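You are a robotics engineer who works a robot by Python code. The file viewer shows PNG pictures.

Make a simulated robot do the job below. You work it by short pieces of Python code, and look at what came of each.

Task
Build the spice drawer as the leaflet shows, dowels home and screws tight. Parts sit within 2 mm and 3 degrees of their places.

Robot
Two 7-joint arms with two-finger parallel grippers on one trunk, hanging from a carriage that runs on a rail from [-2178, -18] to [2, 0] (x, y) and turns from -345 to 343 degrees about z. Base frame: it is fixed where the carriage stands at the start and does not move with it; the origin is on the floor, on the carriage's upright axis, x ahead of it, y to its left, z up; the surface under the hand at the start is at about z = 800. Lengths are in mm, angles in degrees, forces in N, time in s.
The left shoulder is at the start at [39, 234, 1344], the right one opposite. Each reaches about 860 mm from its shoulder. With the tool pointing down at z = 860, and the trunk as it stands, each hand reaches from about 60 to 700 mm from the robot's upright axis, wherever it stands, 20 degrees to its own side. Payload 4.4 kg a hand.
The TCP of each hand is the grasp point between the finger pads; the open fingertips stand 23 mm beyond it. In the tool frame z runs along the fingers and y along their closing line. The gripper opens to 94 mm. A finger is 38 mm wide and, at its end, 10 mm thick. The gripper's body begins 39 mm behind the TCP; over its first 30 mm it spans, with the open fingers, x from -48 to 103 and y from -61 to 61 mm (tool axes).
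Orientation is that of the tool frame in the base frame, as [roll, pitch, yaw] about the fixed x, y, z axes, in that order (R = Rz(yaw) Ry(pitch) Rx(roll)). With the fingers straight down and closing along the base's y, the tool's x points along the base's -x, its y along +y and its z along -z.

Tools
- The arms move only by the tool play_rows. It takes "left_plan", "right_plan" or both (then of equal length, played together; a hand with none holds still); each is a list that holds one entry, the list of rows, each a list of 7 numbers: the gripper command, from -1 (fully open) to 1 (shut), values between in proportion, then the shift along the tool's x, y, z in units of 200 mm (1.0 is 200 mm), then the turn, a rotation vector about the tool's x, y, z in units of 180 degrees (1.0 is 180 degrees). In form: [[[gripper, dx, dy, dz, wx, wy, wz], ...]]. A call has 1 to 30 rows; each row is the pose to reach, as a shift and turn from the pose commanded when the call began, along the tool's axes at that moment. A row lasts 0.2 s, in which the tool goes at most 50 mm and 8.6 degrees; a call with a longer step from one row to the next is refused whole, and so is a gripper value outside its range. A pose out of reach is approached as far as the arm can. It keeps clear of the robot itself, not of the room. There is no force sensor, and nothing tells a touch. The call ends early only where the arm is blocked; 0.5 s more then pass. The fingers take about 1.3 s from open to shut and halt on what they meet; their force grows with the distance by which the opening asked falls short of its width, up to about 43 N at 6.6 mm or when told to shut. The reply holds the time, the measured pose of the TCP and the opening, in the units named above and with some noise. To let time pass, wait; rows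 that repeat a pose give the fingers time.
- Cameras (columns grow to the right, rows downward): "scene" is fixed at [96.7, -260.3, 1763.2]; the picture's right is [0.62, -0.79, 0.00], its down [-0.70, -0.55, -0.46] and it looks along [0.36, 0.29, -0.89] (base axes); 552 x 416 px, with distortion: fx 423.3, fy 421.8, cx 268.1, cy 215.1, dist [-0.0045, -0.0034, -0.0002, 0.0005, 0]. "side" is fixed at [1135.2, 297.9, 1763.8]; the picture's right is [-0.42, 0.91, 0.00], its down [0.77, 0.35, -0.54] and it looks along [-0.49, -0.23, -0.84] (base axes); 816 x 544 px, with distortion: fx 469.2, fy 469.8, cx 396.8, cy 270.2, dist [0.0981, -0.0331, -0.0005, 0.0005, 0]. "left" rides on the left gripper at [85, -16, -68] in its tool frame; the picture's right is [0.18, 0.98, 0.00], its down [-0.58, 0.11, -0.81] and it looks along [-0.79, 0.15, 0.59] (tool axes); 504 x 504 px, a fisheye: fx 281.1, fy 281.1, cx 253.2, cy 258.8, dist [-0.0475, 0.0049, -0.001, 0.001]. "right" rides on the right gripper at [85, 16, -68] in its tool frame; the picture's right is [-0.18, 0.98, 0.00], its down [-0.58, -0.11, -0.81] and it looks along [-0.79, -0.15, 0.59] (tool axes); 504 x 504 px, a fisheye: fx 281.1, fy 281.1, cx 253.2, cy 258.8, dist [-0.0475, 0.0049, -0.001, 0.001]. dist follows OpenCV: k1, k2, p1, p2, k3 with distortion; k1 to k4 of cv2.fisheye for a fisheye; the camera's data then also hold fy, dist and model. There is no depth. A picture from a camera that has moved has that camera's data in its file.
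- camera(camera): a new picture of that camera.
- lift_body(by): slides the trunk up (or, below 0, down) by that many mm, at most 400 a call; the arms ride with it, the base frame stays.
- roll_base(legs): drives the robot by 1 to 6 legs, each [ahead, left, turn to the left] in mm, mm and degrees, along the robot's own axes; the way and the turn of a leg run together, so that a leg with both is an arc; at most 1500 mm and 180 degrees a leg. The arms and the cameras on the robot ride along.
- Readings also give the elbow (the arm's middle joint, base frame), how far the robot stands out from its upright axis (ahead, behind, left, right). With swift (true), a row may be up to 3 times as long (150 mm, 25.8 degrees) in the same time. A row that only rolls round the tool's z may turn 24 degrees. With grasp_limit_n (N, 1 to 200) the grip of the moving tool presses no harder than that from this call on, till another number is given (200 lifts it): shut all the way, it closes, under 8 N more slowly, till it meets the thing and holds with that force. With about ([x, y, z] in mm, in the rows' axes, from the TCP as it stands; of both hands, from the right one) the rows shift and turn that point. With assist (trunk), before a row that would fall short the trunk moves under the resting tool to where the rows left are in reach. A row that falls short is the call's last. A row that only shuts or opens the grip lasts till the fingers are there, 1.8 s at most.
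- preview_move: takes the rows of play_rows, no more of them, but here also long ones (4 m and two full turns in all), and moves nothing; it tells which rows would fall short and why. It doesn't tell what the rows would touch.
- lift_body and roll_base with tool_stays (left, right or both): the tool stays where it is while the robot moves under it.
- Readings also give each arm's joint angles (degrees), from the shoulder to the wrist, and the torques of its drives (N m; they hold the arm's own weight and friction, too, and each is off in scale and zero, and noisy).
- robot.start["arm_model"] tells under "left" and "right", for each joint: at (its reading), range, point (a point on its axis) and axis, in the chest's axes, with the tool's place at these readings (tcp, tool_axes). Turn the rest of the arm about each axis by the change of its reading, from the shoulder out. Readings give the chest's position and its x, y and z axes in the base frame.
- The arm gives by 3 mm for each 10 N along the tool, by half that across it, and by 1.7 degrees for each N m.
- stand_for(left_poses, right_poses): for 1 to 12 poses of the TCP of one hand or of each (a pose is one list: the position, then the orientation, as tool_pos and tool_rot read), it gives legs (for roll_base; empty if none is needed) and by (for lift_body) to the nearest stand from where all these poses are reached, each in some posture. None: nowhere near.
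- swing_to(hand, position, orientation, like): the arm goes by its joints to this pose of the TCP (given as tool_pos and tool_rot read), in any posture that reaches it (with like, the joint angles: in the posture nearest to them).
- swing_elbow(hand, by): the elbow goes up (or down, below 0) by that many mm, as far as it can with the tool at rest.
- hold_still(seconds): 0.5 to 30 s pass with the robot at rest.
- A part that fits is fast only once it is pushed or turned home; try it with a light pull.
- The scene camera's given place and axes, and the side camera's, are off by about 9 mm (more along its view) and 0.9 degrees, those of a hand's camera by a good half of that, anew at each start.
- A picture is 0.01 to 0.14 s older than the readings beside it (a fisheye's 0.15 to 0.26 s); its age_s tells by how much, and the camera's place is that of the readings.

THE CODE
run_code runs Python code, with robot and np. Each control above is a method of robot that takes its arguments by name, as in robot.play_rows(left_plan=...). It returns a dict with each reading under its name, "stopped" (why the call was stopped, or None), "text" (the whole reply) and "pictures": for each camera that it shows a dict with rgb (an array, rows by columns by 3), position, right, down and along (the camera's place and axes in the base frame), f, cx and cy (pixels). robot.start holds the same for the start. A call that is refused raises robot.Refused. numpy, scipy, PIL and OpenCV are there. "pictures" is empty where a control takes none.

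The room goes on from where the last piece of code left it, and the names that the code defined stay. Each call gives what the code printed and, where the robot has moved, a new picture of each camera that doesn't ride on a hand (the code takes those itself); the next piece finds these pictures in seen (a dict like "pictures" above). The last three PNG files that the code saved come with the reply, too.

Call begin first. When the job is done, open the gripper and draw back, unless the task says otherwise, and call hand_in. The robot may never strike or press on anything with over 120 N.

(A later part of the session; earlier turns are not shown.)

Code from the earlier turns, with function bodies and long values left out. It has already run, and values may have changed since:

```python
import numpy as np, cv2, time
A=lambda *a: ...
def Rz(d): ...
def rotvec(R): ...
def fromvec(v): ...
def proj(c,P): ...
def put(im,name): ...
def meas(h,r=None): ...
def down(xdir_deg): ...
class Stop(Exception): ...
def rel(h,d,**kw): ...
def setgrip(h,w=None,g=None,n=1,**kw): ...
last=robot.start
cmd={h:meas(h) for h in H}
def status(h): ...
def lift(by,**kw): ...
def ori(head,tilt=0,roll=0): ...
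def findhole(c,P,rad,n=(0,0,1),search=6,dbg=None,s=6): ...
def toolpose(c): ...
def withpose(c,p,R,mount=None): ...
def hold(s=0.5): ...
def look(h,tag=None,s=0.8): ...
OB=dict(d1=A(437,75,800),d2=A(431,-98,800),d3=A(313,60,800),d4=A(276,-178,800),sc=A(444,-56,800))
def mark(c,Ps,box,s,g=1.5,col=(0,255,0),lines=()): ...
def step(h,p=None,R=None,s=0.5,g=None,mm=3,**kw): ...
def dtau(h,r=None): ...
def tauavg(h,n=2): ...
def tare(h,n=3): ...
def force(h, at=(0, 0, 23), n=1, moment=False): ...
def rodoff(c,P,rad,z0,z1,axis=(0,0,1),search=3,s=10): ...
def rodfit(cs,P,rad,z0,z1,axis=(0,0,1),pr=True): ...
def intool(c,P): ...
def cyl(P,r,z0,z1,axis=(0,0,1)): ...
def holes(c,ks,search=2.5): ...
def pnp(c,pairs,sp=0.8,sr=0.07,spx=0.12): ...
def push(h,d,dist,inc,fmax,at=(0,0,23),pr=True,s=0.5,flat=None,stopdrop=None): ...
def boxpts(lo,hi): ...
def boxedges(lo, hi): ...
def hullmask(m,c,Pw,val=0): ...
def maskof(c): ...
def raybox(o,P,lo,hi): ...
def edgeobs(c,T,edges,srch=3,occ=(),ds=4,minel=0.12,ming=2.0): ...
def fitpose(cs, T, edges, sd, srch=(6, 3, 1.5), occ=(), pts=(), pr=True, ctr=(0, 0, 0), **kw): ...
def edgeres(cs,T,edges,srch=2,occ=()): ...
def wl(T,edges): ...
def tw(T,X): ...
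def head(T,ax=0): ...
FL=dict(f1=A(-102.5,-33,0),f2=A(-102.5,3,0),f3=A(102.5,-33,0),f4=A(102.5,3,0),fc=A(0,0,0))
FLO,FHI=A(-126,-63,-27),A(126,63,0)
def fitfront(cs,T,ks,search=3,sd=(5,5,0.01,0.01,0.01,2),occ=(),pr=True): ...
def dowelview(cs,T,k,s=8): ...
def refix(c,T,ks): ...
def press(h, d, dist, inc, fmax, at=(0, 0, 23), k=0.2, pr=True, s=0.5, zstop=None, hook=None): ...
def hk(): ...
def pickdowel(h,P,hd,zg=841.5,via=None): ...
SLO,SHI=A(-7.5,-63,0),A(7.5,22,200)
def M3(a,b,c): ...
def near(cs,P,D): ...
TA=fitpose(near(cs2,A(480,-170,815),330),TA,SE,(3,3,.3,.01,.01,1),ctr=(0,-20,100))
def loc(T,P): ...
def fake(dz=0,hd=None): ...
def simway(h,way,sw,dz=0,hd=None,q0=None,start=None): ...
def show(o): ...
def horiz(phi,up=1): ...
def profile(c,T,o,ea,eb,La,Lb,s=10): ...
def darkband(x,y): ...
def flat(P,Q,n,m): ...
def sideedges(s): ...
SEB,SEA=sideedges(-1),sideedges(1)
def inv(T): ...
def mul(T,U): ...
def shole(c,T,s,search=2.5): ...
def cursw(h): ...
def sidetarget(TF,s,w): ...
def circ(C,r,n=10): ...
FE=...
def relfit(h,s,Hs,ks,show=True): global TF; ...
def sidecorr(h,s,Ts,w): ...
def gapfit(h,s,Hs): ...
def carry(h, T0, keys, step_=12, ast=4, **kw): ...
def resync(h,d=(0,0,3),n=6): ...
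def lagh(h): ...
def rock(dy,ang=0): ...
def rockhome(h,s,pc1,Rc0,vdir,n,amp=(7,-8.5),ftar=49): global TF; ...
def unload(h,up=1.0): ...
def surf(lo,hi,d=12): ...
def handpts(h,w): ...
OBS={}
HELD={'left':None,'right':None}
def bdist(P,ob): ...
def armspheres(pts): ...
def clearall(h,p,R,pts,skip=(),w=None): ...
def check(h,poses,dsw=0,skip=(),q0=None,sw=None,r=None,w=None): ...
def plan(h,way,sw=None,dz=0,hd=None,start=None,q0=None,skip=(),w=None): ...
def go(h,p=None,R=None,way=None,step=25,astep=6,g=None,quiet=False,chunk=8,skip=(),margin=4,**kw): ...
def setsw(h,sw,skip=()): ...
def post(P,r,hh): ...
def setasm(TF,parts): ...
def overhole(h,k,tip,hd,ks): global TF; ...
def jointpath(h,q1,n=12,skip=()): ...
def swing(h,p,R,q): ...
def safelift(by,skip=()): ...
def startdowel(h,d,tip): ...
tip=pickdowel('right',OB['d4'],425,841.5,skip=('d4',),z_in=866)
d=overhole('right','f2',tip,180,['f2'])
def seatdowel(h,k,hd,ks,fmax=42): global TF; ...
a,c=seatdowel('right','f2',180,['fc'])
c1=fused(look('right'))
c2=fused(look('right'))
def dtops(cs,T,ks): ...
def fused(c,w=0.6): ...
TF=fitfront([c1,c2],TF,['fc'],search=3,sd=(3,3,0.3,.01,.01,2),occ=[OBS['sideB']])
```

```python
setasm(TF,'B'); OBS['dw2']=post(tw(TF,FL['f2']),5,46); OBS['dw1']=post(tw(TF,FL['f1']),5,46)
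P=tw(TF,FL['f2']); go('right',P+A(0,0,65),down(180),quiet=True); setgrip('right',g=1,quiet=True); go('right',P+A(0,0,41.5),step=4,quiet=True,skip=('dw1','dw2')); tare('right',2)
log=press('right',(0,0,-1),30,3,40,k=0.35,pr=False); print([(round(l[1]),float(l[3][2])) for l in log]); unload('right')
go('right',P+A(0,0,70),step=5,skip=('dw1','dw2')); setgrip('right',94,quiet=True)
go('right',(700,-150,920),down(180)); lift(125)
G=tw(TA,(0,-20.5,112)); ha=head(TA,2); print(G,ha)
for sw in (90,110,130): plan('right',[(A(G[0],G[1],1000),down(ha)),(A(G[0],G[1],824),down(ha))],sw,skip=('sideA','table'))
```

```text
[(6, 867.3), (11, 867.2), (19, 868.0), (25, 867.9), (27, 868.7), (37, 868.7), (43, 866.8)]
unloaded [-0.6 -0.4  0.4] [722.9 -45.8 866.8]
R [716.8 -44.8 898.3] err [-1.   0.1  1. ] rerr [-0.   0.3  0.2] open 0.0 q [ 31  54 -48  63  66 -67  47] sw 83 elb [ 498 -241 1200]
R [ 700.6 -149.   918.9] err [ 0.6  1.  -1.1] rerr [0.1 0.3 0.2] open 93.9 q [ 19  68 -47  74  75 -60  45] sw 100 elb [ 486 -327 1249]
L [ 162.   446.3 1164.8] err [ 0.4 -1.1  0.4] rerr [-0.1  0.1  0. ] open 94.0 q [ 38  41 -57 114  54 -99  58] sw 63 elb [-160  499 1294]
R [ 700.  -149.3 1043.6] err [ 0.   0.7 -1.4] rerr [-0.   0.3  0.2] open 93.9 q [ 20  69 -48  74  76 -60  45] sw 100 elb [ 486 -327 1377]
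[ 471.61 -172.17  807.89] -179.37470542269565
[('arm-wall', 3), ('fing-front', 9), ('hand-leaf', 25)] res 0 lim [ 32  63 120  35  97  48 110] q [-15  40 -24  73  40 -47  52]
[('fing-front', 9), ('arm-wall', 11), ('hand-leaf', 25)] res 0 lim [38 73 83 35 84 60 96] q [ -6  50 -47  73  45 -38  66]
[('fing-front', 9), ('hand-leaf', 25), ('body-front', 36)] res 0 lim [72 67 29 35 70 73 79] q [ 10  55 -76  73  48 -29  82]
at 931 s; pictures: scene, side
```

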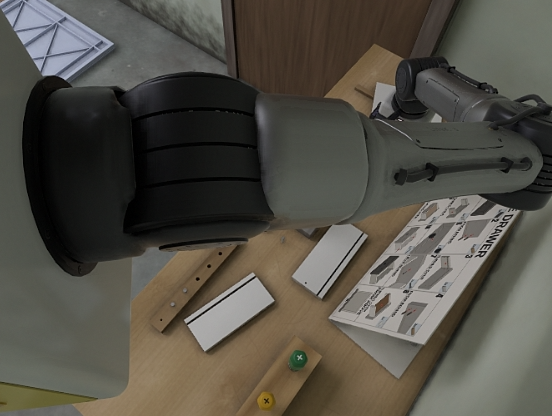

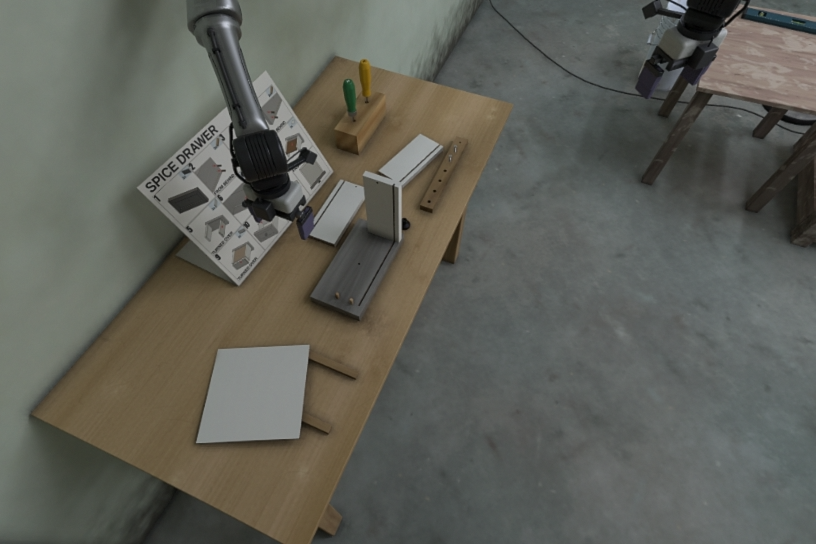

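```python
go('right',way=[(A(620,-172,950),down(ha)),(A(G[0],G[1],890),down(ha))]); c=fused(look('right'))
go('right',(G[0],G[1],850),step=10); c2=fused(look('right'))
TA=fitpose([c,c2],(A(*TA[0][:2],807.5),TA[1]),SEA,(3,3,.2,.01,.01,1),ctr=(0,-20,100),pts=shole(c2,TA,1)); G=tw(TA,(0,-20.5,112)); ha=head(TA,2); print(G,ha,c2['T'][0]-cmd['right'][0],rotvec(c2['T'][1]@cmd['right'][1].T))
put(mark(c2,[],(50,0,450,320),2,1.1,lines=wl(TA,SEA)),'a.png')
```

```text
R [ 471.9 -171.7  891.6] err [0.3 0.5 1.6] rerr [ 0.1  0.2 -0. ] open 93.9 q [ -5  61 -53  89  44 -41  79] sw 119 elb [ 414 -358 1312]
R [ 470.8 -170.5  850. ] err [-0.8  1.7  0. ] rerr [-0.   0.2 -0. ] open 93.9 q [ -3  55 -55  79  45 -37  75] sw 118 elb [ 406 -338 1283]
fit d [ 0.2  -0.1   0.23  0.   -0.   -0.15] n 462 med px 0.26
[ 471.81 -172.23  807.71] -179.5223041109238 [-0.43  0.26  0.21] [ 0.01  0.23 -0.07]
at 937 s; pictures: scene, side, a.png
```

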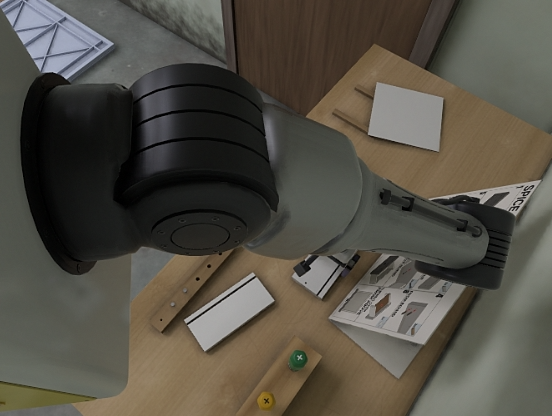

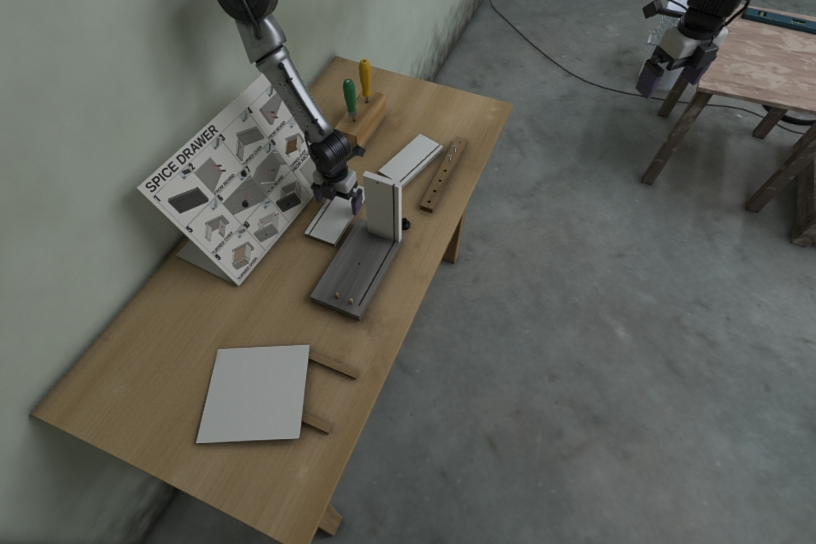

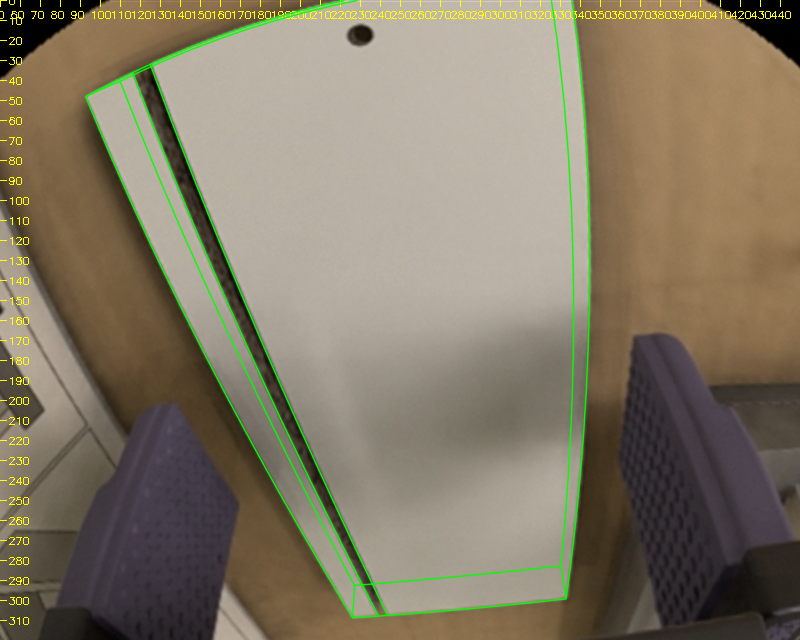

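```python
Rg=fromvec([0,-0.2,0.05])@down(ha); d=G-c2['T'][0]
go('right',cmd['right'][0]+A(d[0],d[1],-8),Rg,step=5,skip=('sideA',),quiet=True); tare('right')
log=push('right',(0,0,-1),18.4,4.6,4,pr=False); print([round(l[1],1) for l in log])
setgrip('right',g=1,grasp_limit_n=200); c=fused(look('right'))
T1=fitpose([c],TA,SEA,(2,2,1,.5,.5,1),ctr=(0,-20,100),pts=shole(c,TA,1)); HA=mul(inv(c['T']),T1)
del OBS['sideA']; HELD['right']=tw(HA,surf(SLO,SHI))
rel('right',(0,0,15),step=4,quiet=True); hold(); print(force('right',n=2))
rel('right',(0,0,70),step=15,quiet=True)
go('right',way=[(A(600,-172,980),None),(A(690,-150,1085),None),(A(690,-60,1100),None)])
for sw in (80,100):
    plan('right',[(A(670,-60,1100),down(270)),(None,down(350)),(A(700,-160,1060),None),(A(700,-172,1010),horiz(-3)),(A(690,-172,912),horiz(-3))],sw,dz=0,skip=('table',))
```

```text
[np.float64(-0.9), np.float64(0.2), np.float64(0.1), np.float64(-0.6)]
R [ 472.7 -171.4  824.5] err [0.5 1.1 0.9] rerr [0.3 0.  0.1] open 84.5 q [ -1  51 -56  72  47 -35  71] sw 117 elb [ 398 -322 1264]
fit d [-0.69  0.51  0.51  0.02 -0.01  0.18] n 126 med px 0.09
[-0.05 -0.25 -1.38]
R [ 691.1  -61.3 1100.7] err [ 1.1 -1.3  0.7] rerr [0.2 0.1 0.1] open 84.5 q [ 27  65 -45  83  69 -72  56] sw 88 elb [ 497 -300 1371]
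[('held-front', 27), ('arm-sideB', 32), ('arm-front', 35)] res 0 lim [ 50  51 114  25  71  37  42] q [  8  28 -29  27 -93 -59 -16]
[('held-front', 27), ('arm-sideB', 32), ('arm-front', 35)] res 0 lim [58 55 78 25 88 48 47] q [ 11  32 -50  27 -74 -64 -15]
at 955 s; pictures: scene, side
```

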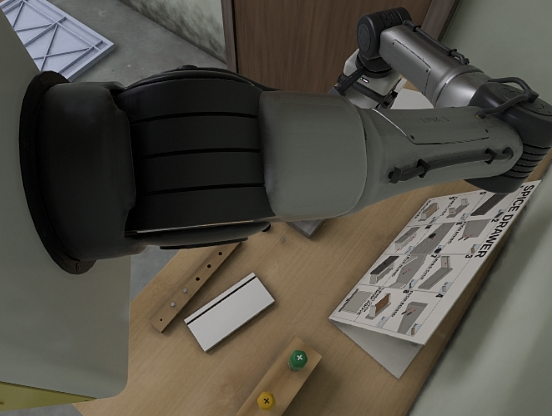

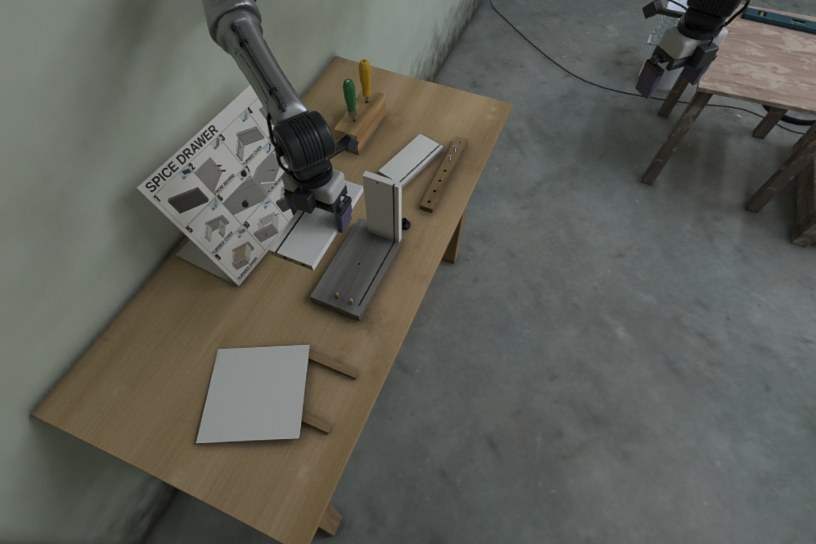

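```python
go('right',(670,-60,1110),down(270),quiet=True); go('right',(680,-80,1120),down(350),quiet=True)
go('right',(700,-150,1120),quiet=True); safelift(-50)
go('right',(700,-172,1010),horiz(-3),astep=5,chunk=6)
go('right',(685,-172,940),step=15,chunk=4); c=look('right'); T1=mul(c['T'],HA)
T1=fitpose([c],T1,SEA,(2,2,2,1,1,1),ctr=(0,-20,100),pts=shole(c,T1,1)); H2=mul(inv(c['T']),T1); print(H2[0],rotvec(H2[1]@HA[1].T)); print(T1[0],rotvec(T1[1]@Rz(180)))
```

```text
L [ 162.   446.7 1115.3] err [ 0.4 -0.7  0.9] rerr [0. 0. 0.] open 94.0 q [ 38  41 -57 114  54 -99  58] sw 63 elb [-158  495 1248]
R [ 699.9 -150.5 1071.2] err [-0.1 -0.5  1.2] rerr [-0.1 -0.1 -0. ] open 84.5 q [  29   78  -57   85   81  -62 -120] sw 106 elb [ 491 -351 1392]
R [ 699.5 -172.3 1010. ] err [-0.5 -0.3  0. ] rerr [0.  0.3 0.2] open 84.5 q [  8  62 -63  81 -46 -79 -37] sw 119 elb [ 446 -332 1279]
R [ 685.  -173.6  940.1] err [ 0.  -1.6  0.1] rerr [-0.   0.3  0.2] open 84.5 q [  9  52 -65  65 -51 -77 -31] sw 118 elb [ 427 -300 1221]
fit d [ 0.12  0.02  0.03  0.03 -0.02  0.07] n 127 med px 0.07
[-110.75   20.77   15.89] [0.07 0.02 0.03]
[ 699.39 -193.91  829.1 ] [-0.01  0.26 -2.39]
at 972 s; pictures: scene, side
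```

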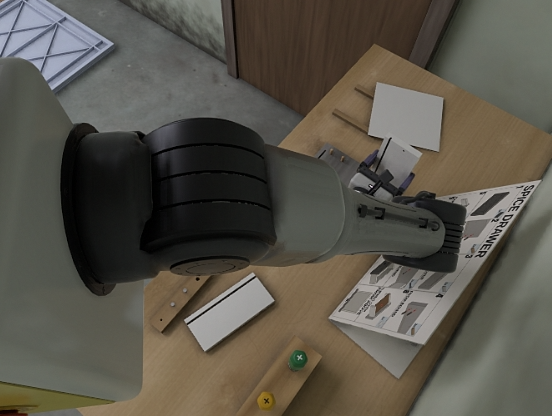

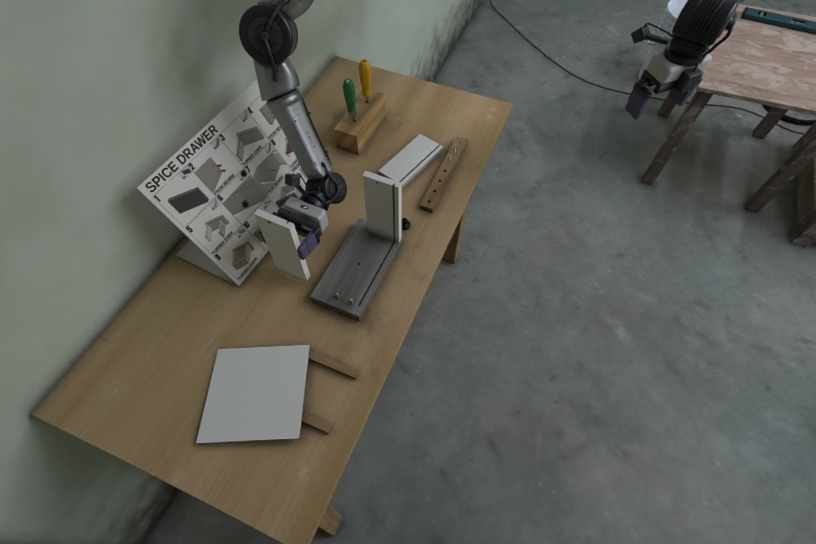

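```python
HA=H2
go('right',(685,-172,915.5),fromvec([0,-0.2,0])@cmd['right'][1],step=5,chunk=4,skip=('table',),quiet=True); tare('right')
log=push('right',(0,0,-1),8,0.8,2.0,(-111,0,15),pr=False); print([round(l[1],1) for l in log],cmd['right'][0])
setgrip('right',94,quiet=True); HELD['right']=None; hold(1); c=look('right'); T1=mul(c['T'],HA)
T1=fitpose([c],T1,SEA,(2,2,2,1,1,1),ctr=(0,-20,100),pts=shole(c,T1,1)); print(T1[0],rotvec(T1[1]@Rz(180)),loc(c['T'],tw(T1,(0,-20.5,111))))
assert np.linalg.norm(rotvec(T1[1]@Rz(180))[:2])<1
TA=(A(*T1[0][:2],800),Rz(head(T1))); OBS['sideA']=(TA,SLO,SHI)
p,R=cmd['right']; go('right',p-R[:,2]*42+A(0,0,8),step=5,chunk=5,quiet=True,skip=('sideA',))
go('right',(645,-172,1020),step=20,chunk=4,quiet=True)
go('right',(680,-160,1090),down(357),astep=5,chunk=6)
```

```text
[np.float64(-0.3), np.float64(-0.4), np.float64(-1.4), np.float64(-0.2), np.float64(0.2), np.float64(0.2), np.float64(5.2)] [ 685.  -172.   909.9]
fit d [ 0.59 -0.02  0.94  0.01  0.36 -0.01] n 144 med px 0.07
[ 699.63 -193.66  800.86] [-0.05  0.15 -2.48] [ 1.17  0.21 16.35]
R [ 679.4 -160.2 1090. ] err [-0.6 -0.2  0. ] rerr [ 0.2 -0.   0.2] open 93.8 q [  22   83  -52   92   82  -61 -124] sw 108 elb [ 481 -368 1415]
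at 995 s; pictures: scene, side
```

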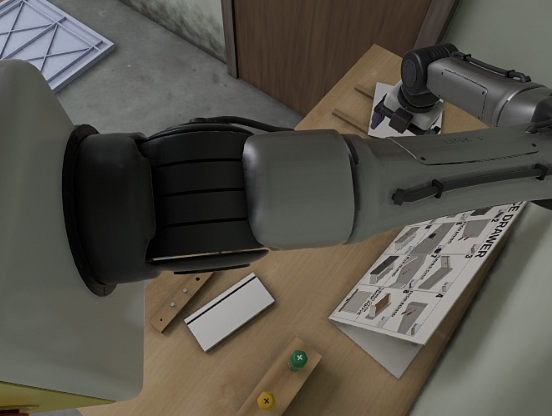

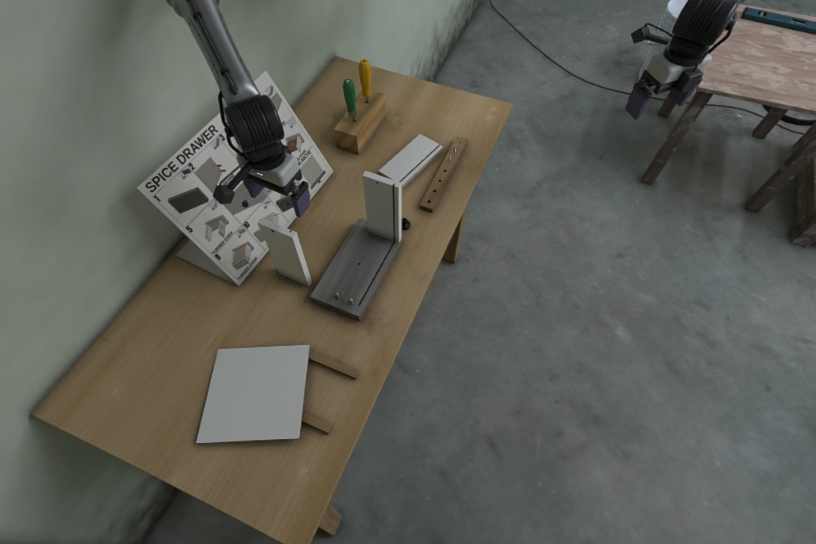

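```python
go('right',(690,-130,1085),down(265),quiet=True); go('right',(695,-150,1080),down(head(TA)),quiet=True)
G=tw(TA,(0,-20.5,200)); go('right',G+A(0,0,46),down(head(TA)),step=15); c=fused(look('right'))
TA=fitpose([c],TA,SEA,(2,2,.4,.01,.01,1),ctr=(0,-20,100),pts=shole(c,TA,1)); TA=(A(*TA[0][:2],800),TA[1]); G=tw(TA,(0,-20.5,200)); d=G-c['T'][0]; print(d)
go('right',cmd['right'][0]+A(d[0],d[1],-18),down(head(TA)),step=5,quiet=True,skip=('sideA',)); tare('right',2)
log=push('right',(0,0,-1),cmd['right'][0][2]-964,8,2.5,(0,0,-39),pr=False); print([round(l[1],1) for l in log])
c=fused(look('right')); T1=fitpose([c],TA,SEA,(2,2,.4,.01,.01,1),ctr=(0,-20,100),pts=shole(c,TA,1)); q=loc(c['T'],tw(T1,(0,-20.5,200))); print(q)
step('right',cmd['right'][0]+cmd['right'][1]@A(q[0],q[1],0))
setgrip('right',g=1); del OBS['sideA']
rel('right',(0,0,12),step=3,quiet=True); hold(); print(force('right',n=3))
rel('right',(0,0,85),step=12,quiet=True); c=look('right')
HA0=(A(0,-20.5,163.),M3((1,0,0),(0,-1,0),(0,0,-1)))
T1=mul(c['T'],HA0); T1=fitpose([c],T1,SEA,(2,2,1,1,1,1),ctr=(0,-20,100),pts=shole(c,T1,1)); HA=mul(inv(c['T']),T1); print(HA[0],rotvec(HA[1]@HA0[1].T)); HELD['right']=tw(HA,surf(SLO,SHI))
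put(mark(c,[],(100,20,420,340),2.5,1.1,lines=wl(T1,SEA)+wl(TF,FE)),'a.png')
```

```text
R [ 700.5 -173.1 1045.8] err [-0.   0.1 -0.2] rerr [-0.  -0.1 -0.1] open 93.8 q [ 18  77 -47  81  80 -60  49] sw 106 elb [ 487 -355 1370]
fit d [ 1.49  0.32  1.16 -0.02 -0.   -0.08] n 271 med px 0.15
[  1.37   0.62 -46.04]
[np.float64(-1.0), np.float64(-0.3), np.float64(-0.8), np.float64(-0.5), np.float64(-0.5), np.float64(-0.9), np.float64(-1.0), np.float64(-0.4)]
fit d [-0.34  0.54  0.64 -0.02 -0.   -0.33] n 189 med px 0.17
[  0.23   0.58 -36.95]
R [ 702.9 -172.6  963.3] err [ 1.2 -0.6 -0.7] rerr [-0.2 -0.2  0.2] open 84.7 q [ 19  67 -51  68  78 -55  44] sw 104 elb [ 484 -322 1315]
[-0.05 -0.16 -1.52]
fit d [-0.54  0.35  0.13 -0.03  0.06  0.2 ] n 183 med px 0.07
[  0.59 -20.23 162.86] [ 0.04  0.06 -0.2 ]
at 1027 s; pictures: scene, side, a.png
```

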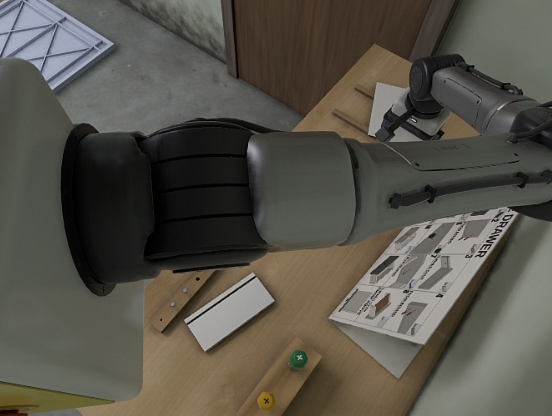

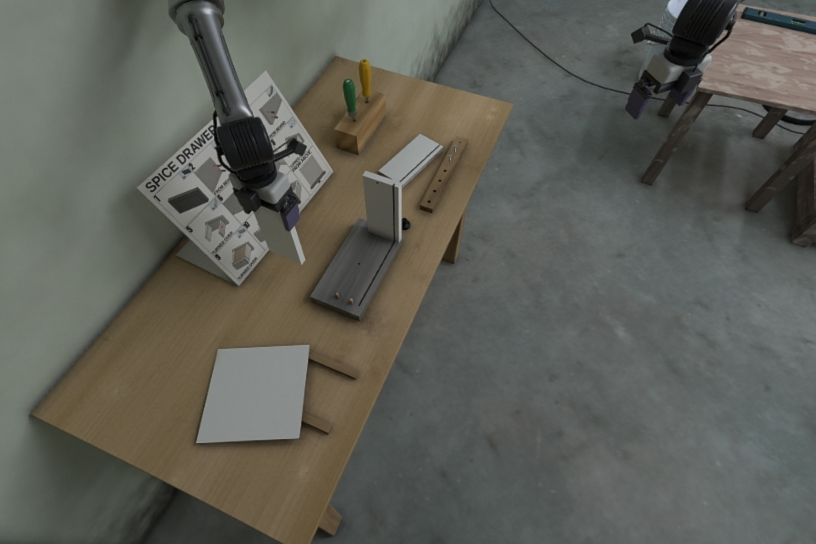

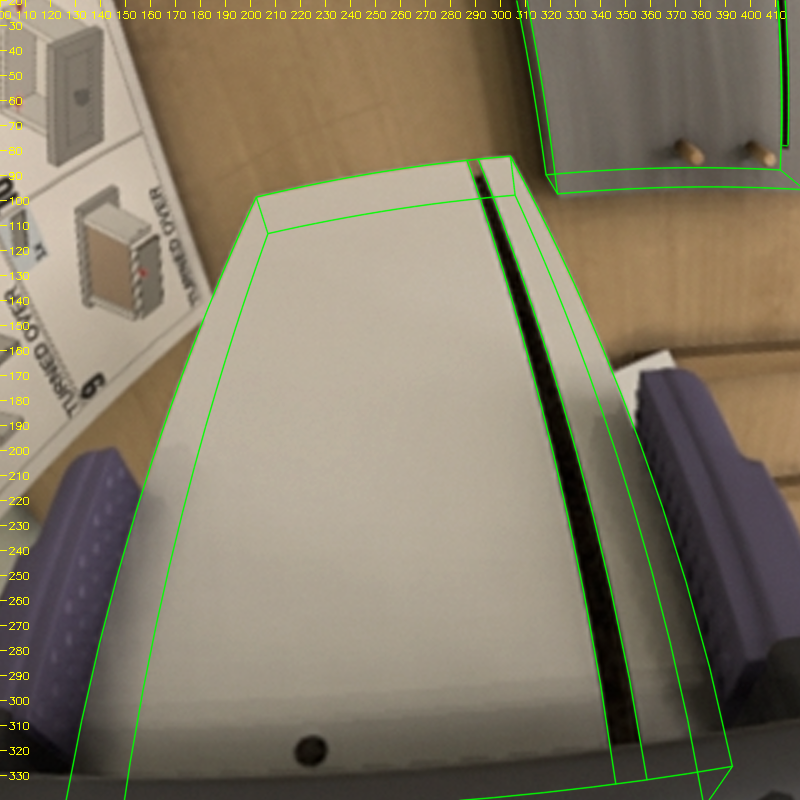

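```python
Tt=mul(sidetarget(TF,1,70),inv(HA)); go('right',*Tt,step=15,quiet=True)
Tt=mul(sidetarget(TF,1,42),inv(HA)); go('right',*Tt,step=8)
c,Ts,HA=relfit('right',1,HA,[])
```

```text
R [ 717.5  -20.6 1031.4] err [-0.9  1.2 -0.7] rerr [-0.2  0.1 -0.2] open 84.7 q [ 35  57 -50  72  67 -73  53] sw 83 elb [ 508 -252 1299]
holes 0 fit d [ 2.12  0.15  0.2  -0.   -0.    0.17] n 103 med px 0.07
holes off [ 2.32  0.59 41.47] [ 2.61  0.58 41.59] rot [ 0.19 -0.13 -0.47] TF [617.47 -41.51 827.4 ] -179.96
at 1032 s; pictures: scene, side, a.png
```

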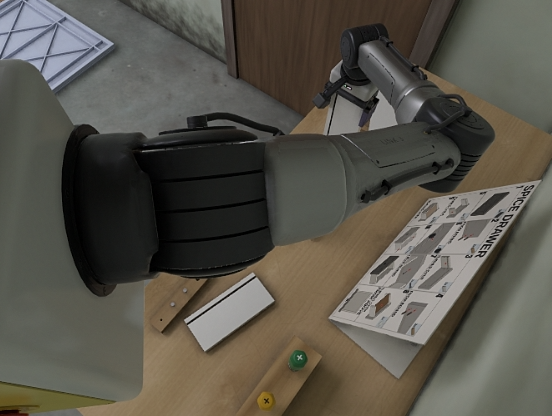

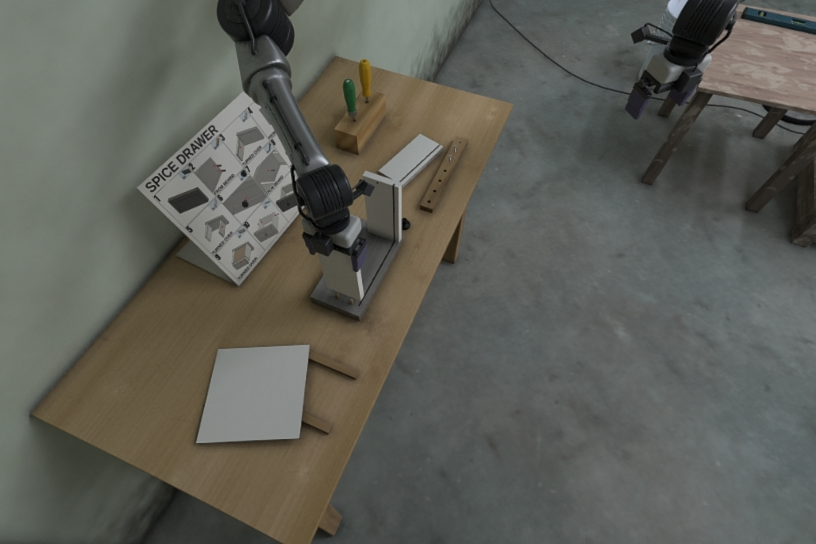

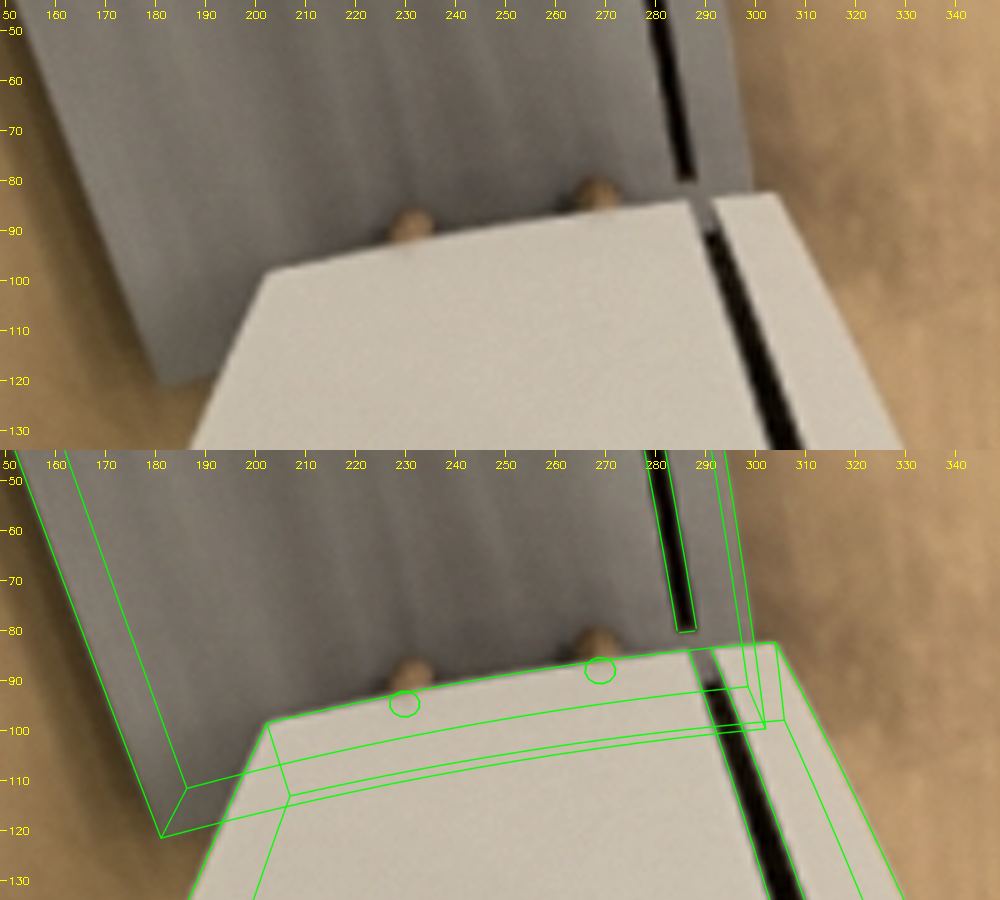

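```python
def sidecorr(h,s,Ts,w):
    D=mul(sidetarget(TF,s,w),inv(Ts)); return mul(D,cmd[h])
go('right',*sidecorr('right',1,Ts,45),step=5,quiet=True)
c,Ts,HA=relfit('right',1,HA,[])
go('right',*sidecorr('right',1,Ts,20.5),step=5,quiet=True,skip=('dw1','dw2')); tare('right'); zref=cmd['right'][0][2]-20.5; print('zref',zref)
AT=tw(HA,(0,-15,0))
log=press('right',(0,0,-1),14,1,8,AT,k=0.25,pr=False); print([(round(l[1],1),round(l[3][2]-zref,1)) for l in log],gapfit('right',1,HA))
```

```text
holes 0 fit d [-0.03 -0.41  0.31 -0.   -0.   -0.04] n 102 med px 0.07
holes off [-1.04 -0.48 44.84] [-1.04 -0.48 44.75] rot [-0.14  0.26 -0.  ] TF [617.44 -41.92 827.51] -180.0
zref 990.8203862345559
[(np.float64(-0.2), np.float64(19.7)), (np.float64(-0.5), np.float64(18.0)), (np.float64(-0.5), np.float64(16.7)), (np.float64(0.4), np.float64(15.3)), (np.float64(0.2), np.float64(14.8)), (np.float64(0.0), np.float64(15.6)), (np.float64(4.1), np.float64(14.4)), (np.float64(5.4), np.float64(14.6)), (np.float64(6.3), np.float64(14.6)), (np.float64(7.5), np.float64(14.3)), (np.float64(10.4), np.float64(13.8))] gap [ 0.3  0.2 14.2] rot [-0.1 -0.4  0. ] inhand 162.9 front [617.5 -41.8]
at 1046 s; pictures: scene, side, a.png
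```

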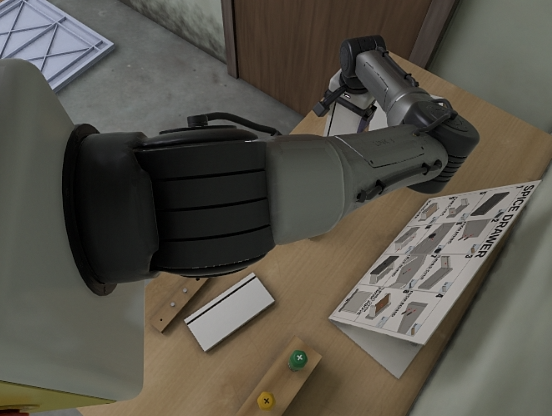

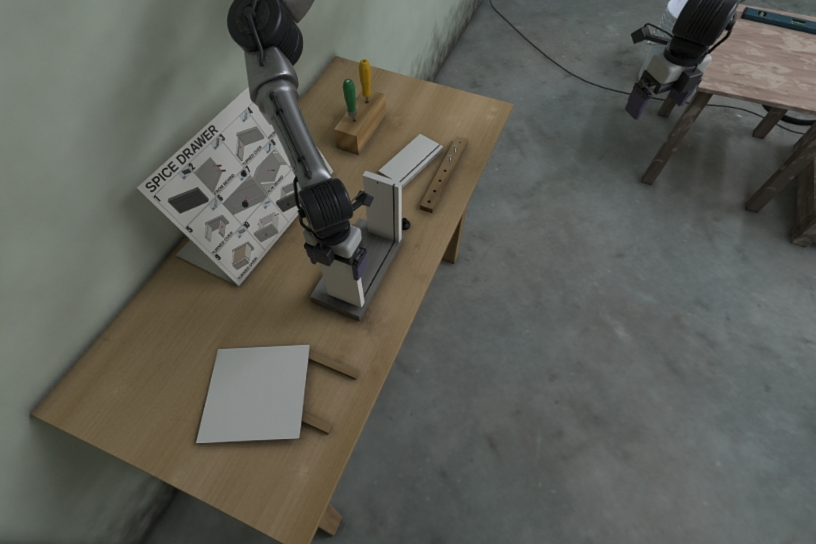

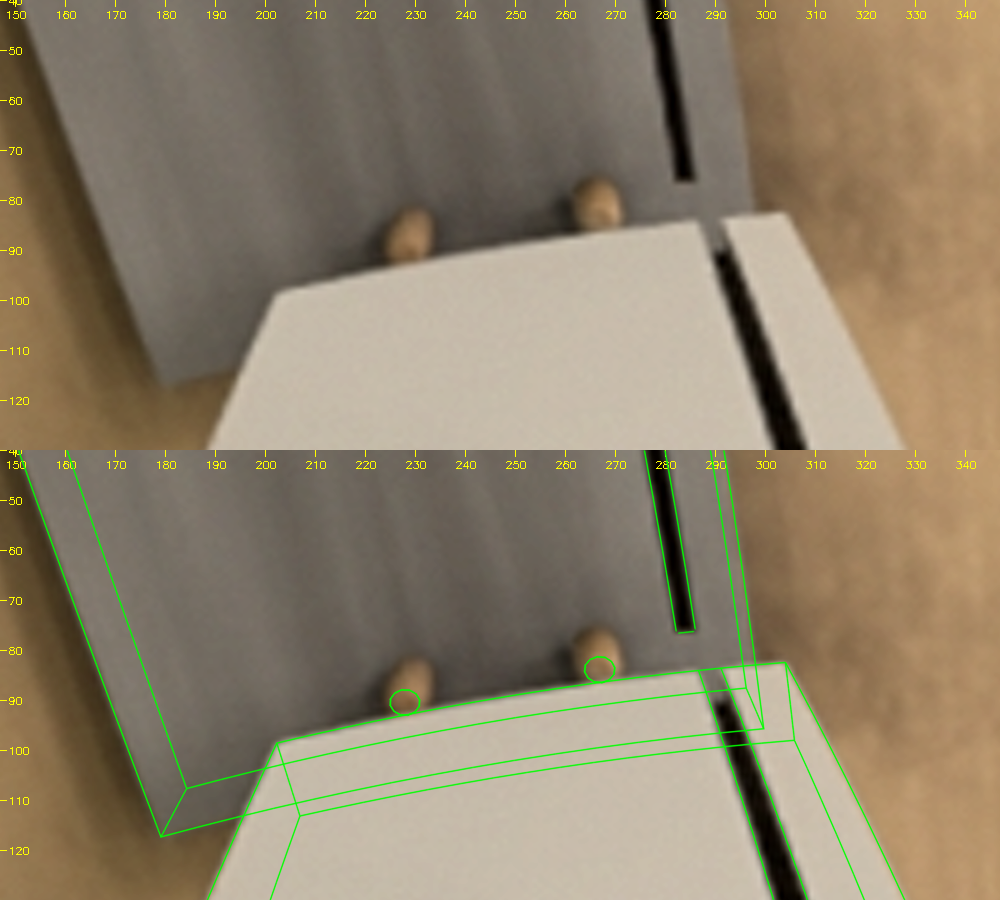

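```python
def unload(h,at=(0,0,-39),axis=(0,0,1)):
    ax=A(axis); e=meas(h)[0]-cmd[h][0]; d=e/max(e@ax,1e-3); d=ax+np.clip(d-ax*(d@ax),-0.5,0.5)
    for i in range(20):
        f=force(h,at)@ax
        if f<2.0: break
        step(h,cmd[h][0]+d*np.clip(f/3.5,0.7,6),mm=2)
    e=meas(h)[0]-cmd[h][0]; print('unloaded',force(h,at).round(1),'err',e.round(1))
    if np.linalg.norm(e)>3.5: print('cmd reset'); cmd[h]=(meas(h)[0],cmd[h][1])
log=press('right',(0,0,-1),40,2.5,45,AT,k=0.35,pr=False); print([round(l[1]) for l in log],log[-1][2],gapfit('right',1,HA))
HB=HA; pc1,Rc0=cmd['right'][0].copy(),cmd['right'][1].copy()
pc1=rockhome('right',1,pc1,Rc0,A(0,1,0),4,amp=(5,-4.5),ftar=48)
```

```text
[12, 17, 20, 22, 25, 29, 33, 36, 40, 43, 46] [-3.29 -0.74 45.63] gap [0.2 0.2 6.3] rot [ 0.1 -0.2 -0. ] inhand 162.4 front [617.5 -42. ]
0 [-3.4 -1.3 43.5] [-1. -6. 43.] [-3.  5. 43.] gap [0.4 0.1 5.8] rot [ 0.1 -0.   0.1] inhand 160.6 front [618.2 -41.4]
1 [-1.9 -0.3 40.2] [-5. -8. 44.] [-2.  6. 42.] gap [0.3 0.1 5.4] rot [ 0.1 -0.   0.1] inhand 160.5 front [617.9 -41.5]
2 [-3.4 -0.5 42.9] [-2. -4. 43.] [-2.  5. 42.] gap [0.2 0.2 5.1] rot [ 0.  -0.1  0. ] inhand 160.6 front [617.5 -41.2]
3 [-4.  -1.  43.6] [-3. -5. 44.] [-4.  5. 43.] gap [0.1 0.1 4.9] rot [ 0.  -0.1  0. ] inhand 160.6 front [617.4 -41.4]
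at 1076 s; pictures: scene, side
```

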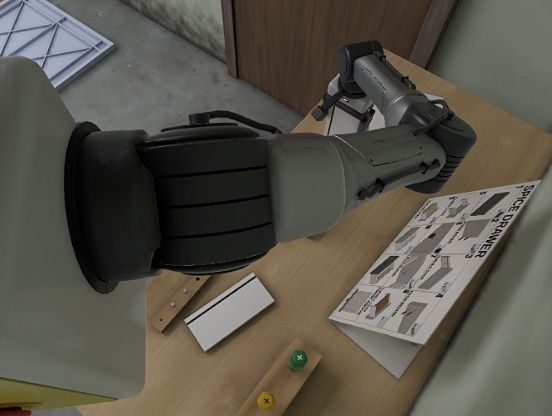

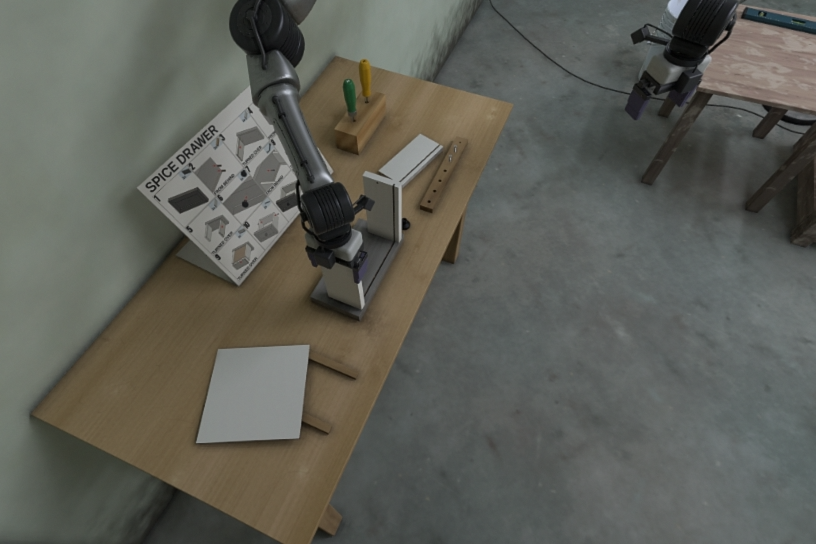

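```python
def rockhome(h,s,pc1,Rc0,vdir,n,amp=(7,-8.5),ftar=49):
    AT=A(0,0,161.)
    for i in range(n):
        ms=[]
        for a in amp:
            step(h,pc1+vdir*a,Rc0,mm=2); ms.append(force(h,AT,moment=True)[:3].round())
        step(h,pc1,Rc0,mm=2); f=force(h,(0,0,-39),n=2); print(i,f.round(1),ms[0],ms[1],gapfit(h,s,HB))
        if f[2]<30: raise Stop('force dropped')
        dz=np.clip((ftar-f[2])/2.2,-1,1.2); pc1=pc1+A(-0.35*dz,0,-dz)
    return pc1
HB=(A(HA[0][0],HA[0][1],160.6),HA[1])
pc1=rockhome('right',1,pc1+A(-0.5,0,-1.5),Rc0,A(0,1,0),14,amp=(8,-8.5),ftar=49)
```

```text
0 [-5.3 -2.9 47.9] [-2. -9. 48.] [-3. 11. 46.] gap [0.3 0.1 4.3] rot [ 0.2 -0.1  0. ] inhand 160.4 front [618.1 -40.5]
1 [-4.9 -2.6 48. ] [-2. -9. 47.] [-3. 10. 46.] gap [0.4 0.2 4. ] rot [ 0.1 -0.1  0. ] inhand 160.3 front [618.7 -41.6]
2 [-2.3 -1.3 46.9] [-2. -9. 47.] [-2. 11. 45.] gap [-0.   0.1  3.5] rot [ 0. -0.  0.] inhand 160.4 front [618.1 -40.9]
3 [-3.4 -1.2 46.7] [-2. -9. 49.] [-2. 10. 45.] gap [0.4 0.1 3. ] rot [ 0.1 -0.1  0. ] inhand 160.3 front [617.6 -41. ]
4 [-4.7 -1.7 49.8] [-0. -9. 48.] [-1. 11. 47.] gap [0.3 0.1 2.6] rot [ 0.  -0.1  0. ] inhand 160.3 front [618.6 -41. ]
5 [-3.  -1.5 47.1] [ -0. -10.  47.] [-2. 11. 45.] gap [0.3 0.1 2.2] rot [-0. -0.  0.] inhand 160.3 front [618.7 -40.8]
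6 [-4.4 -1.8 49.4] [-1. -9. 49.] [-1. 12. 47.] gap [0.2 0.1 1.7] rot [ 0.  -0.1  0. ] inhand 160.2 front [618.6 -41.7]
7 [-2.7 -1.6 47. ] [ -1. -10.  47.] [ 4. 14. 42.] gap [0.  0.1 1.1] rot [ 0.  -0.1  0. ] inhand 160.3 front [618.7 -41.7]
8 [-0.3 -0.3 46.1] [-0. -9. 48.] [-1. 12. 47.] gap [0.3 0.1 0.8] rot [0. 0. 0.] inhand 160.2 front [618.1 -41.2]
9 [-2.8 -1.5 49.2] [ 2. -7. 47.] [ 5. 15. 44.] gap [0.3 0.1 0.6] rot [ 0.1  0.  -0. ] inhand 160.1 front [618.5 -41.2]
10 [-2.5 -1.  49.1] [ -0. -10.  49.] [ 1. 14. 46.] gap [0.1 0.1 0.6] rot [ 0.1  0.1 -0. ] inhand 160.1 front [619.1 -41.3]
11 [-2.4 -1.3 49. ] [ 1. -9. 48.] [ 4. 16. 45.] gap [0.4 0.1 0.6] rot [ 0.1  0.  -0.1] inhand 160.1 front [619.3 -41.2]
12 [-2.1 -1.4 49.2] [ -1. -10.  49.] [ 3. 14. 46.] gap [0.4 0.1 0.5] rot [0.1 0.  0. ] inhand 160.2 front [619.4 -41.3]
13 [-2.3 -1.6 49.3] [ 0. -9. 48.] [ 2. 13. 46.] gap [0.2 0.1 0.6] rot [0.1 0.  0. ] inhand 160.2 front [619.3 -41.3]
at 1167 s; pictures: scene, side
```

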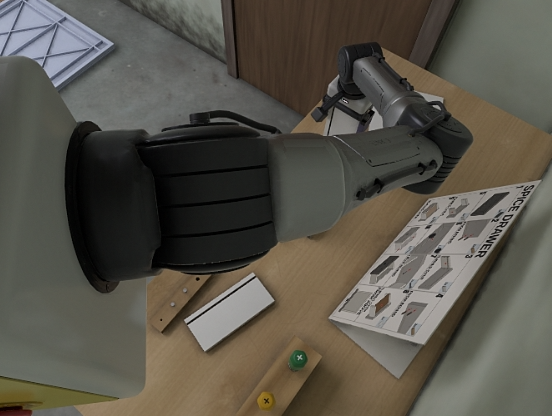

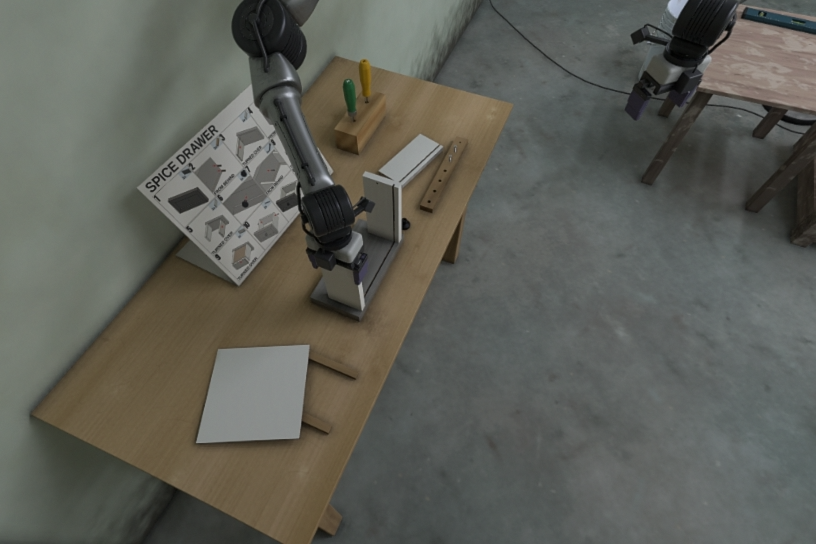

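```python
unload('right'); setgrip('right',94,quiet=True); HELD['right']=None; rel('right',(0,0,85),step=10,quiet=True)
for k in ('dw1','dw2'): OBS.pop(k,None)
TF=(A(619.3,-41.3,827),Rz(180)); setasm(TF,'AB'); resync('right',n=4)
go('right',(620,-10,1090),down(270)); c=fused(look('right'))
def asmedges(parts='AB'):
    E=list(FE)
    for k,s,Es in (('A',1,SEA),('B',-1,SEB)):
        if k in parts: E+=[(e[0]+A(-102.5*s,0,0),e[1]+A(-102.5*s,0,0),e[2],e[3]) for e in Es if not(e[0][2]==0 and e[1][2]==0)]
    return E
FLO=A(-126,-63,-26); FE=boxedges(FLO,FHI)+FE[12:]
def asmocc(T,parts='AB'): return [(T,FLO,FHI)]+[(sidetarget(T,s,0),SLO,SHI) for k,s in (('A',1),('B',-1)) if k in parts]
def fitasm(cs,T,sd,srch=(5,2.5,1.5),pr=True,hole=True,extra=(),occ=()):
    for s in srch:
        pts=[]
        for c in cs:
            P=T[0]; uv=proj(c,P).round().astype(int)
            if hole and (uv>8).all() and (uv<496).all() and maskof(c)[uv[1],uv[0]] and not any(raybox(o[0][1].T@(c['position']-o[0][0]),loc(o[0],P)[None],o[1]-3,o[2]+3)[0] for o in asmocc(T)[1:]):
                o=findhole(c,P,2.05,n=T[1][:,2],search=max(2,s))
                if o['rms']<0.3 and o['score']>0.15 and abs(o['r']-2.05)<0.5: pts.append((c,A(0,0,0),o['uv']))
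        T=fitpose(cs,T,asmedges()+list(extra),sd,srch=(s,),occ=asmocc(T)+list(occ),pts=pts,pr=False)
    if pr: print('asm',T[0],'head %.2f'%head(T),'up',T[1][:,2].round(4)*57.3,'holes',len(pts))
    return T
TF=fitasm([c],TF,(2,2,1,.1,.1,1))
for s,E in ((1,SEA),(-1,SEB)):
    Ts=fitpose([c],sidetarget(TF,s,0),E,(1,1,1,.3,.3,.3),pr=False,srch=(2,1.5),occ=asmocc(TF)); r=mul(inv(sidetarget(TF,s,0)),Ts); print(s,tw(r,(0,-20,200))-A(0,-20,200),rotvec(r[1]))
put(mark(c,[],(0,0,504,340),2,1.3,lines=wl(TF,asmedges())),'a.png')
```

```text
unloaded [ 0.6  0.3 -1.5] err [ 0.2 -0.3 -1.3]
resync [ 0.31 -0.72 -0.36  0.34  0.08  0.14] [0.31 0.23 0.43]
R [ 620.9   -7.8 1089.4] err [ 0.9  2.2 -0.6] rerr [-0.4 -0.2  0.1] open 93.9 q [ 37  69 -58 101  69 -75 -15] sw 91 elb [ 510 -300 1346]
asm [619.   -42.54 827.36] head -179.83 up [-0.1  -0.06 57.3 ] holes 1
1 [ 0.   -0.02  0.04] [-0.   -0.01 -0.15]
-1 [-0.04  0.08  0.11] [-0.13 -0.08 -0.01]
at 1186 s; pictures: scene, side, a.png
```

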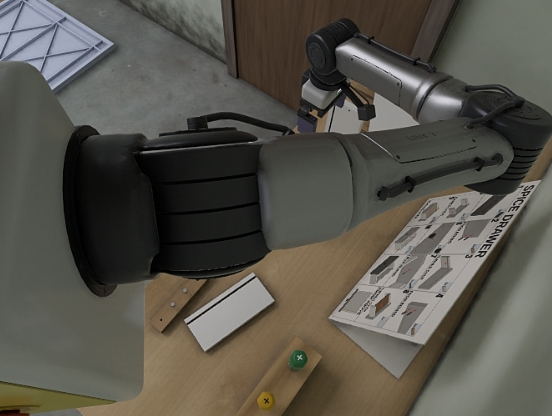

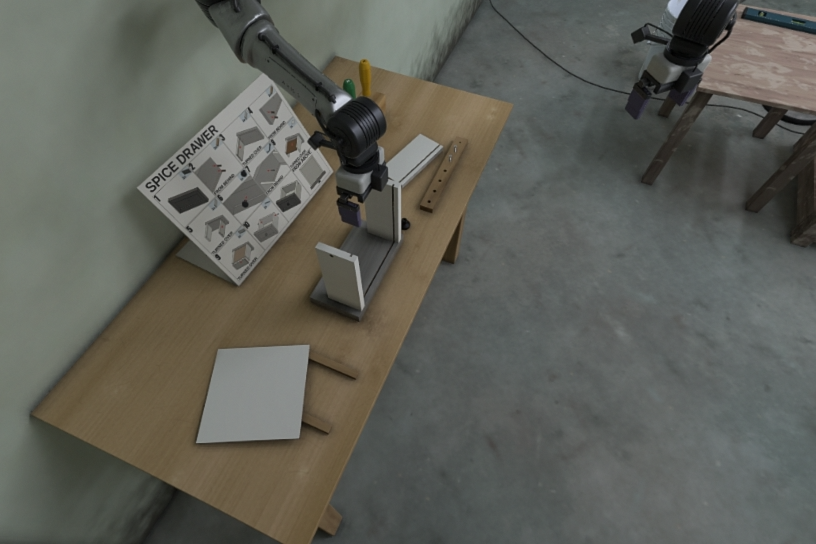

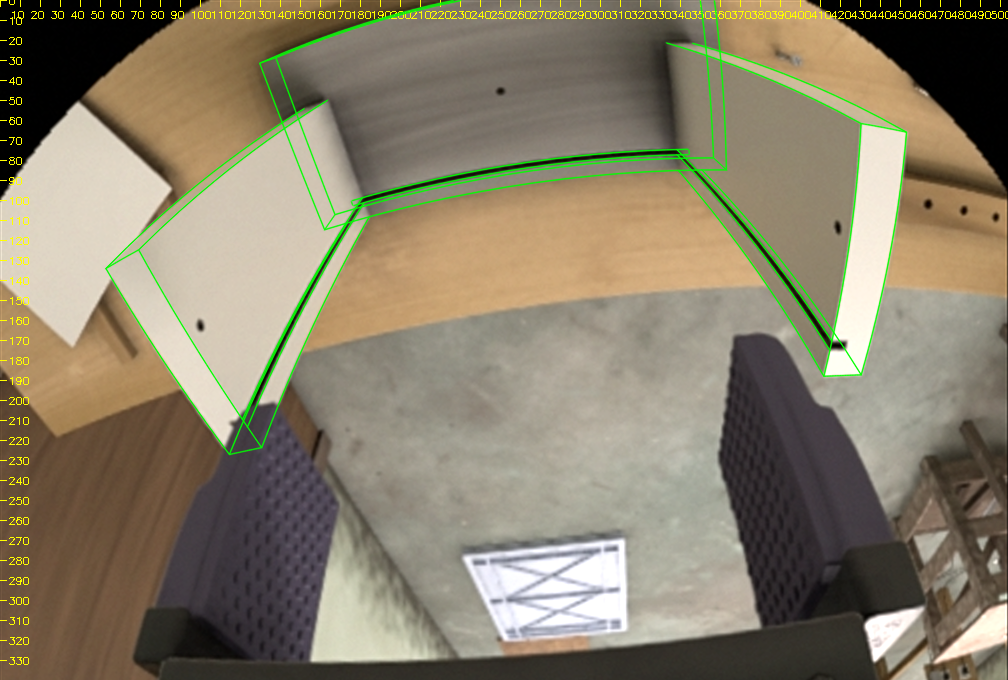

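```python
TF=(A(*TF[0][:2],827),Rz(head(TF))); setasm(TF,'AB')
go('right',(520,0,1095),down(190),quiet=True)
Rk=ori(180,-9); K=OB['knob']; setgrip('right',34,quiet=True)
way=[(A(430,4,1080),Rk),(A(432,4,900),Rk),(A(K[0]-3,K[1],865),Rk)]
plan('right',way+[(A(K[0]-2,K[1],841),Rk)],skip=('knob',))
go('right',way=way); c=fused(look('right'))
def circleedges(C,r,n=16,nrm=(0,0,1)):
    a=np.linspace(0,2*np.pi,n+1); return [flat(A(C)+r*A(np.cos(a[i]),np.sin(a[i]),0),A(C)+r*A(np.cos(a[i+1]),np.sin(a[i+1]),0),nrm,0) for i in range(n)]
put(mark(c,[K+A(0,0,26.3)],(190,120,320,240),7,2.5,lines=cyl(K,15.6,2,7)+cyl(K,6.5,26.3,26.3)),'a.png')
```

```text
[('fing-table', 17), ('arm-sideB', 19), ('body-sideB', 20)] res 0 lim [ 83  69  76  12 106  31  60] q [ 17  46 -71  90  27 -58 103]
R [446.4   4.5 863.7] err [ 0.3  0.4 -1.3] rerr [-0.3  0.3 -0.1] open 33.6 q [ 13  48 -65  95  26 -62 100] sw 84 elb [ 430 -267 1206]
at 1195 s; pictures: scene, side, a.png
```

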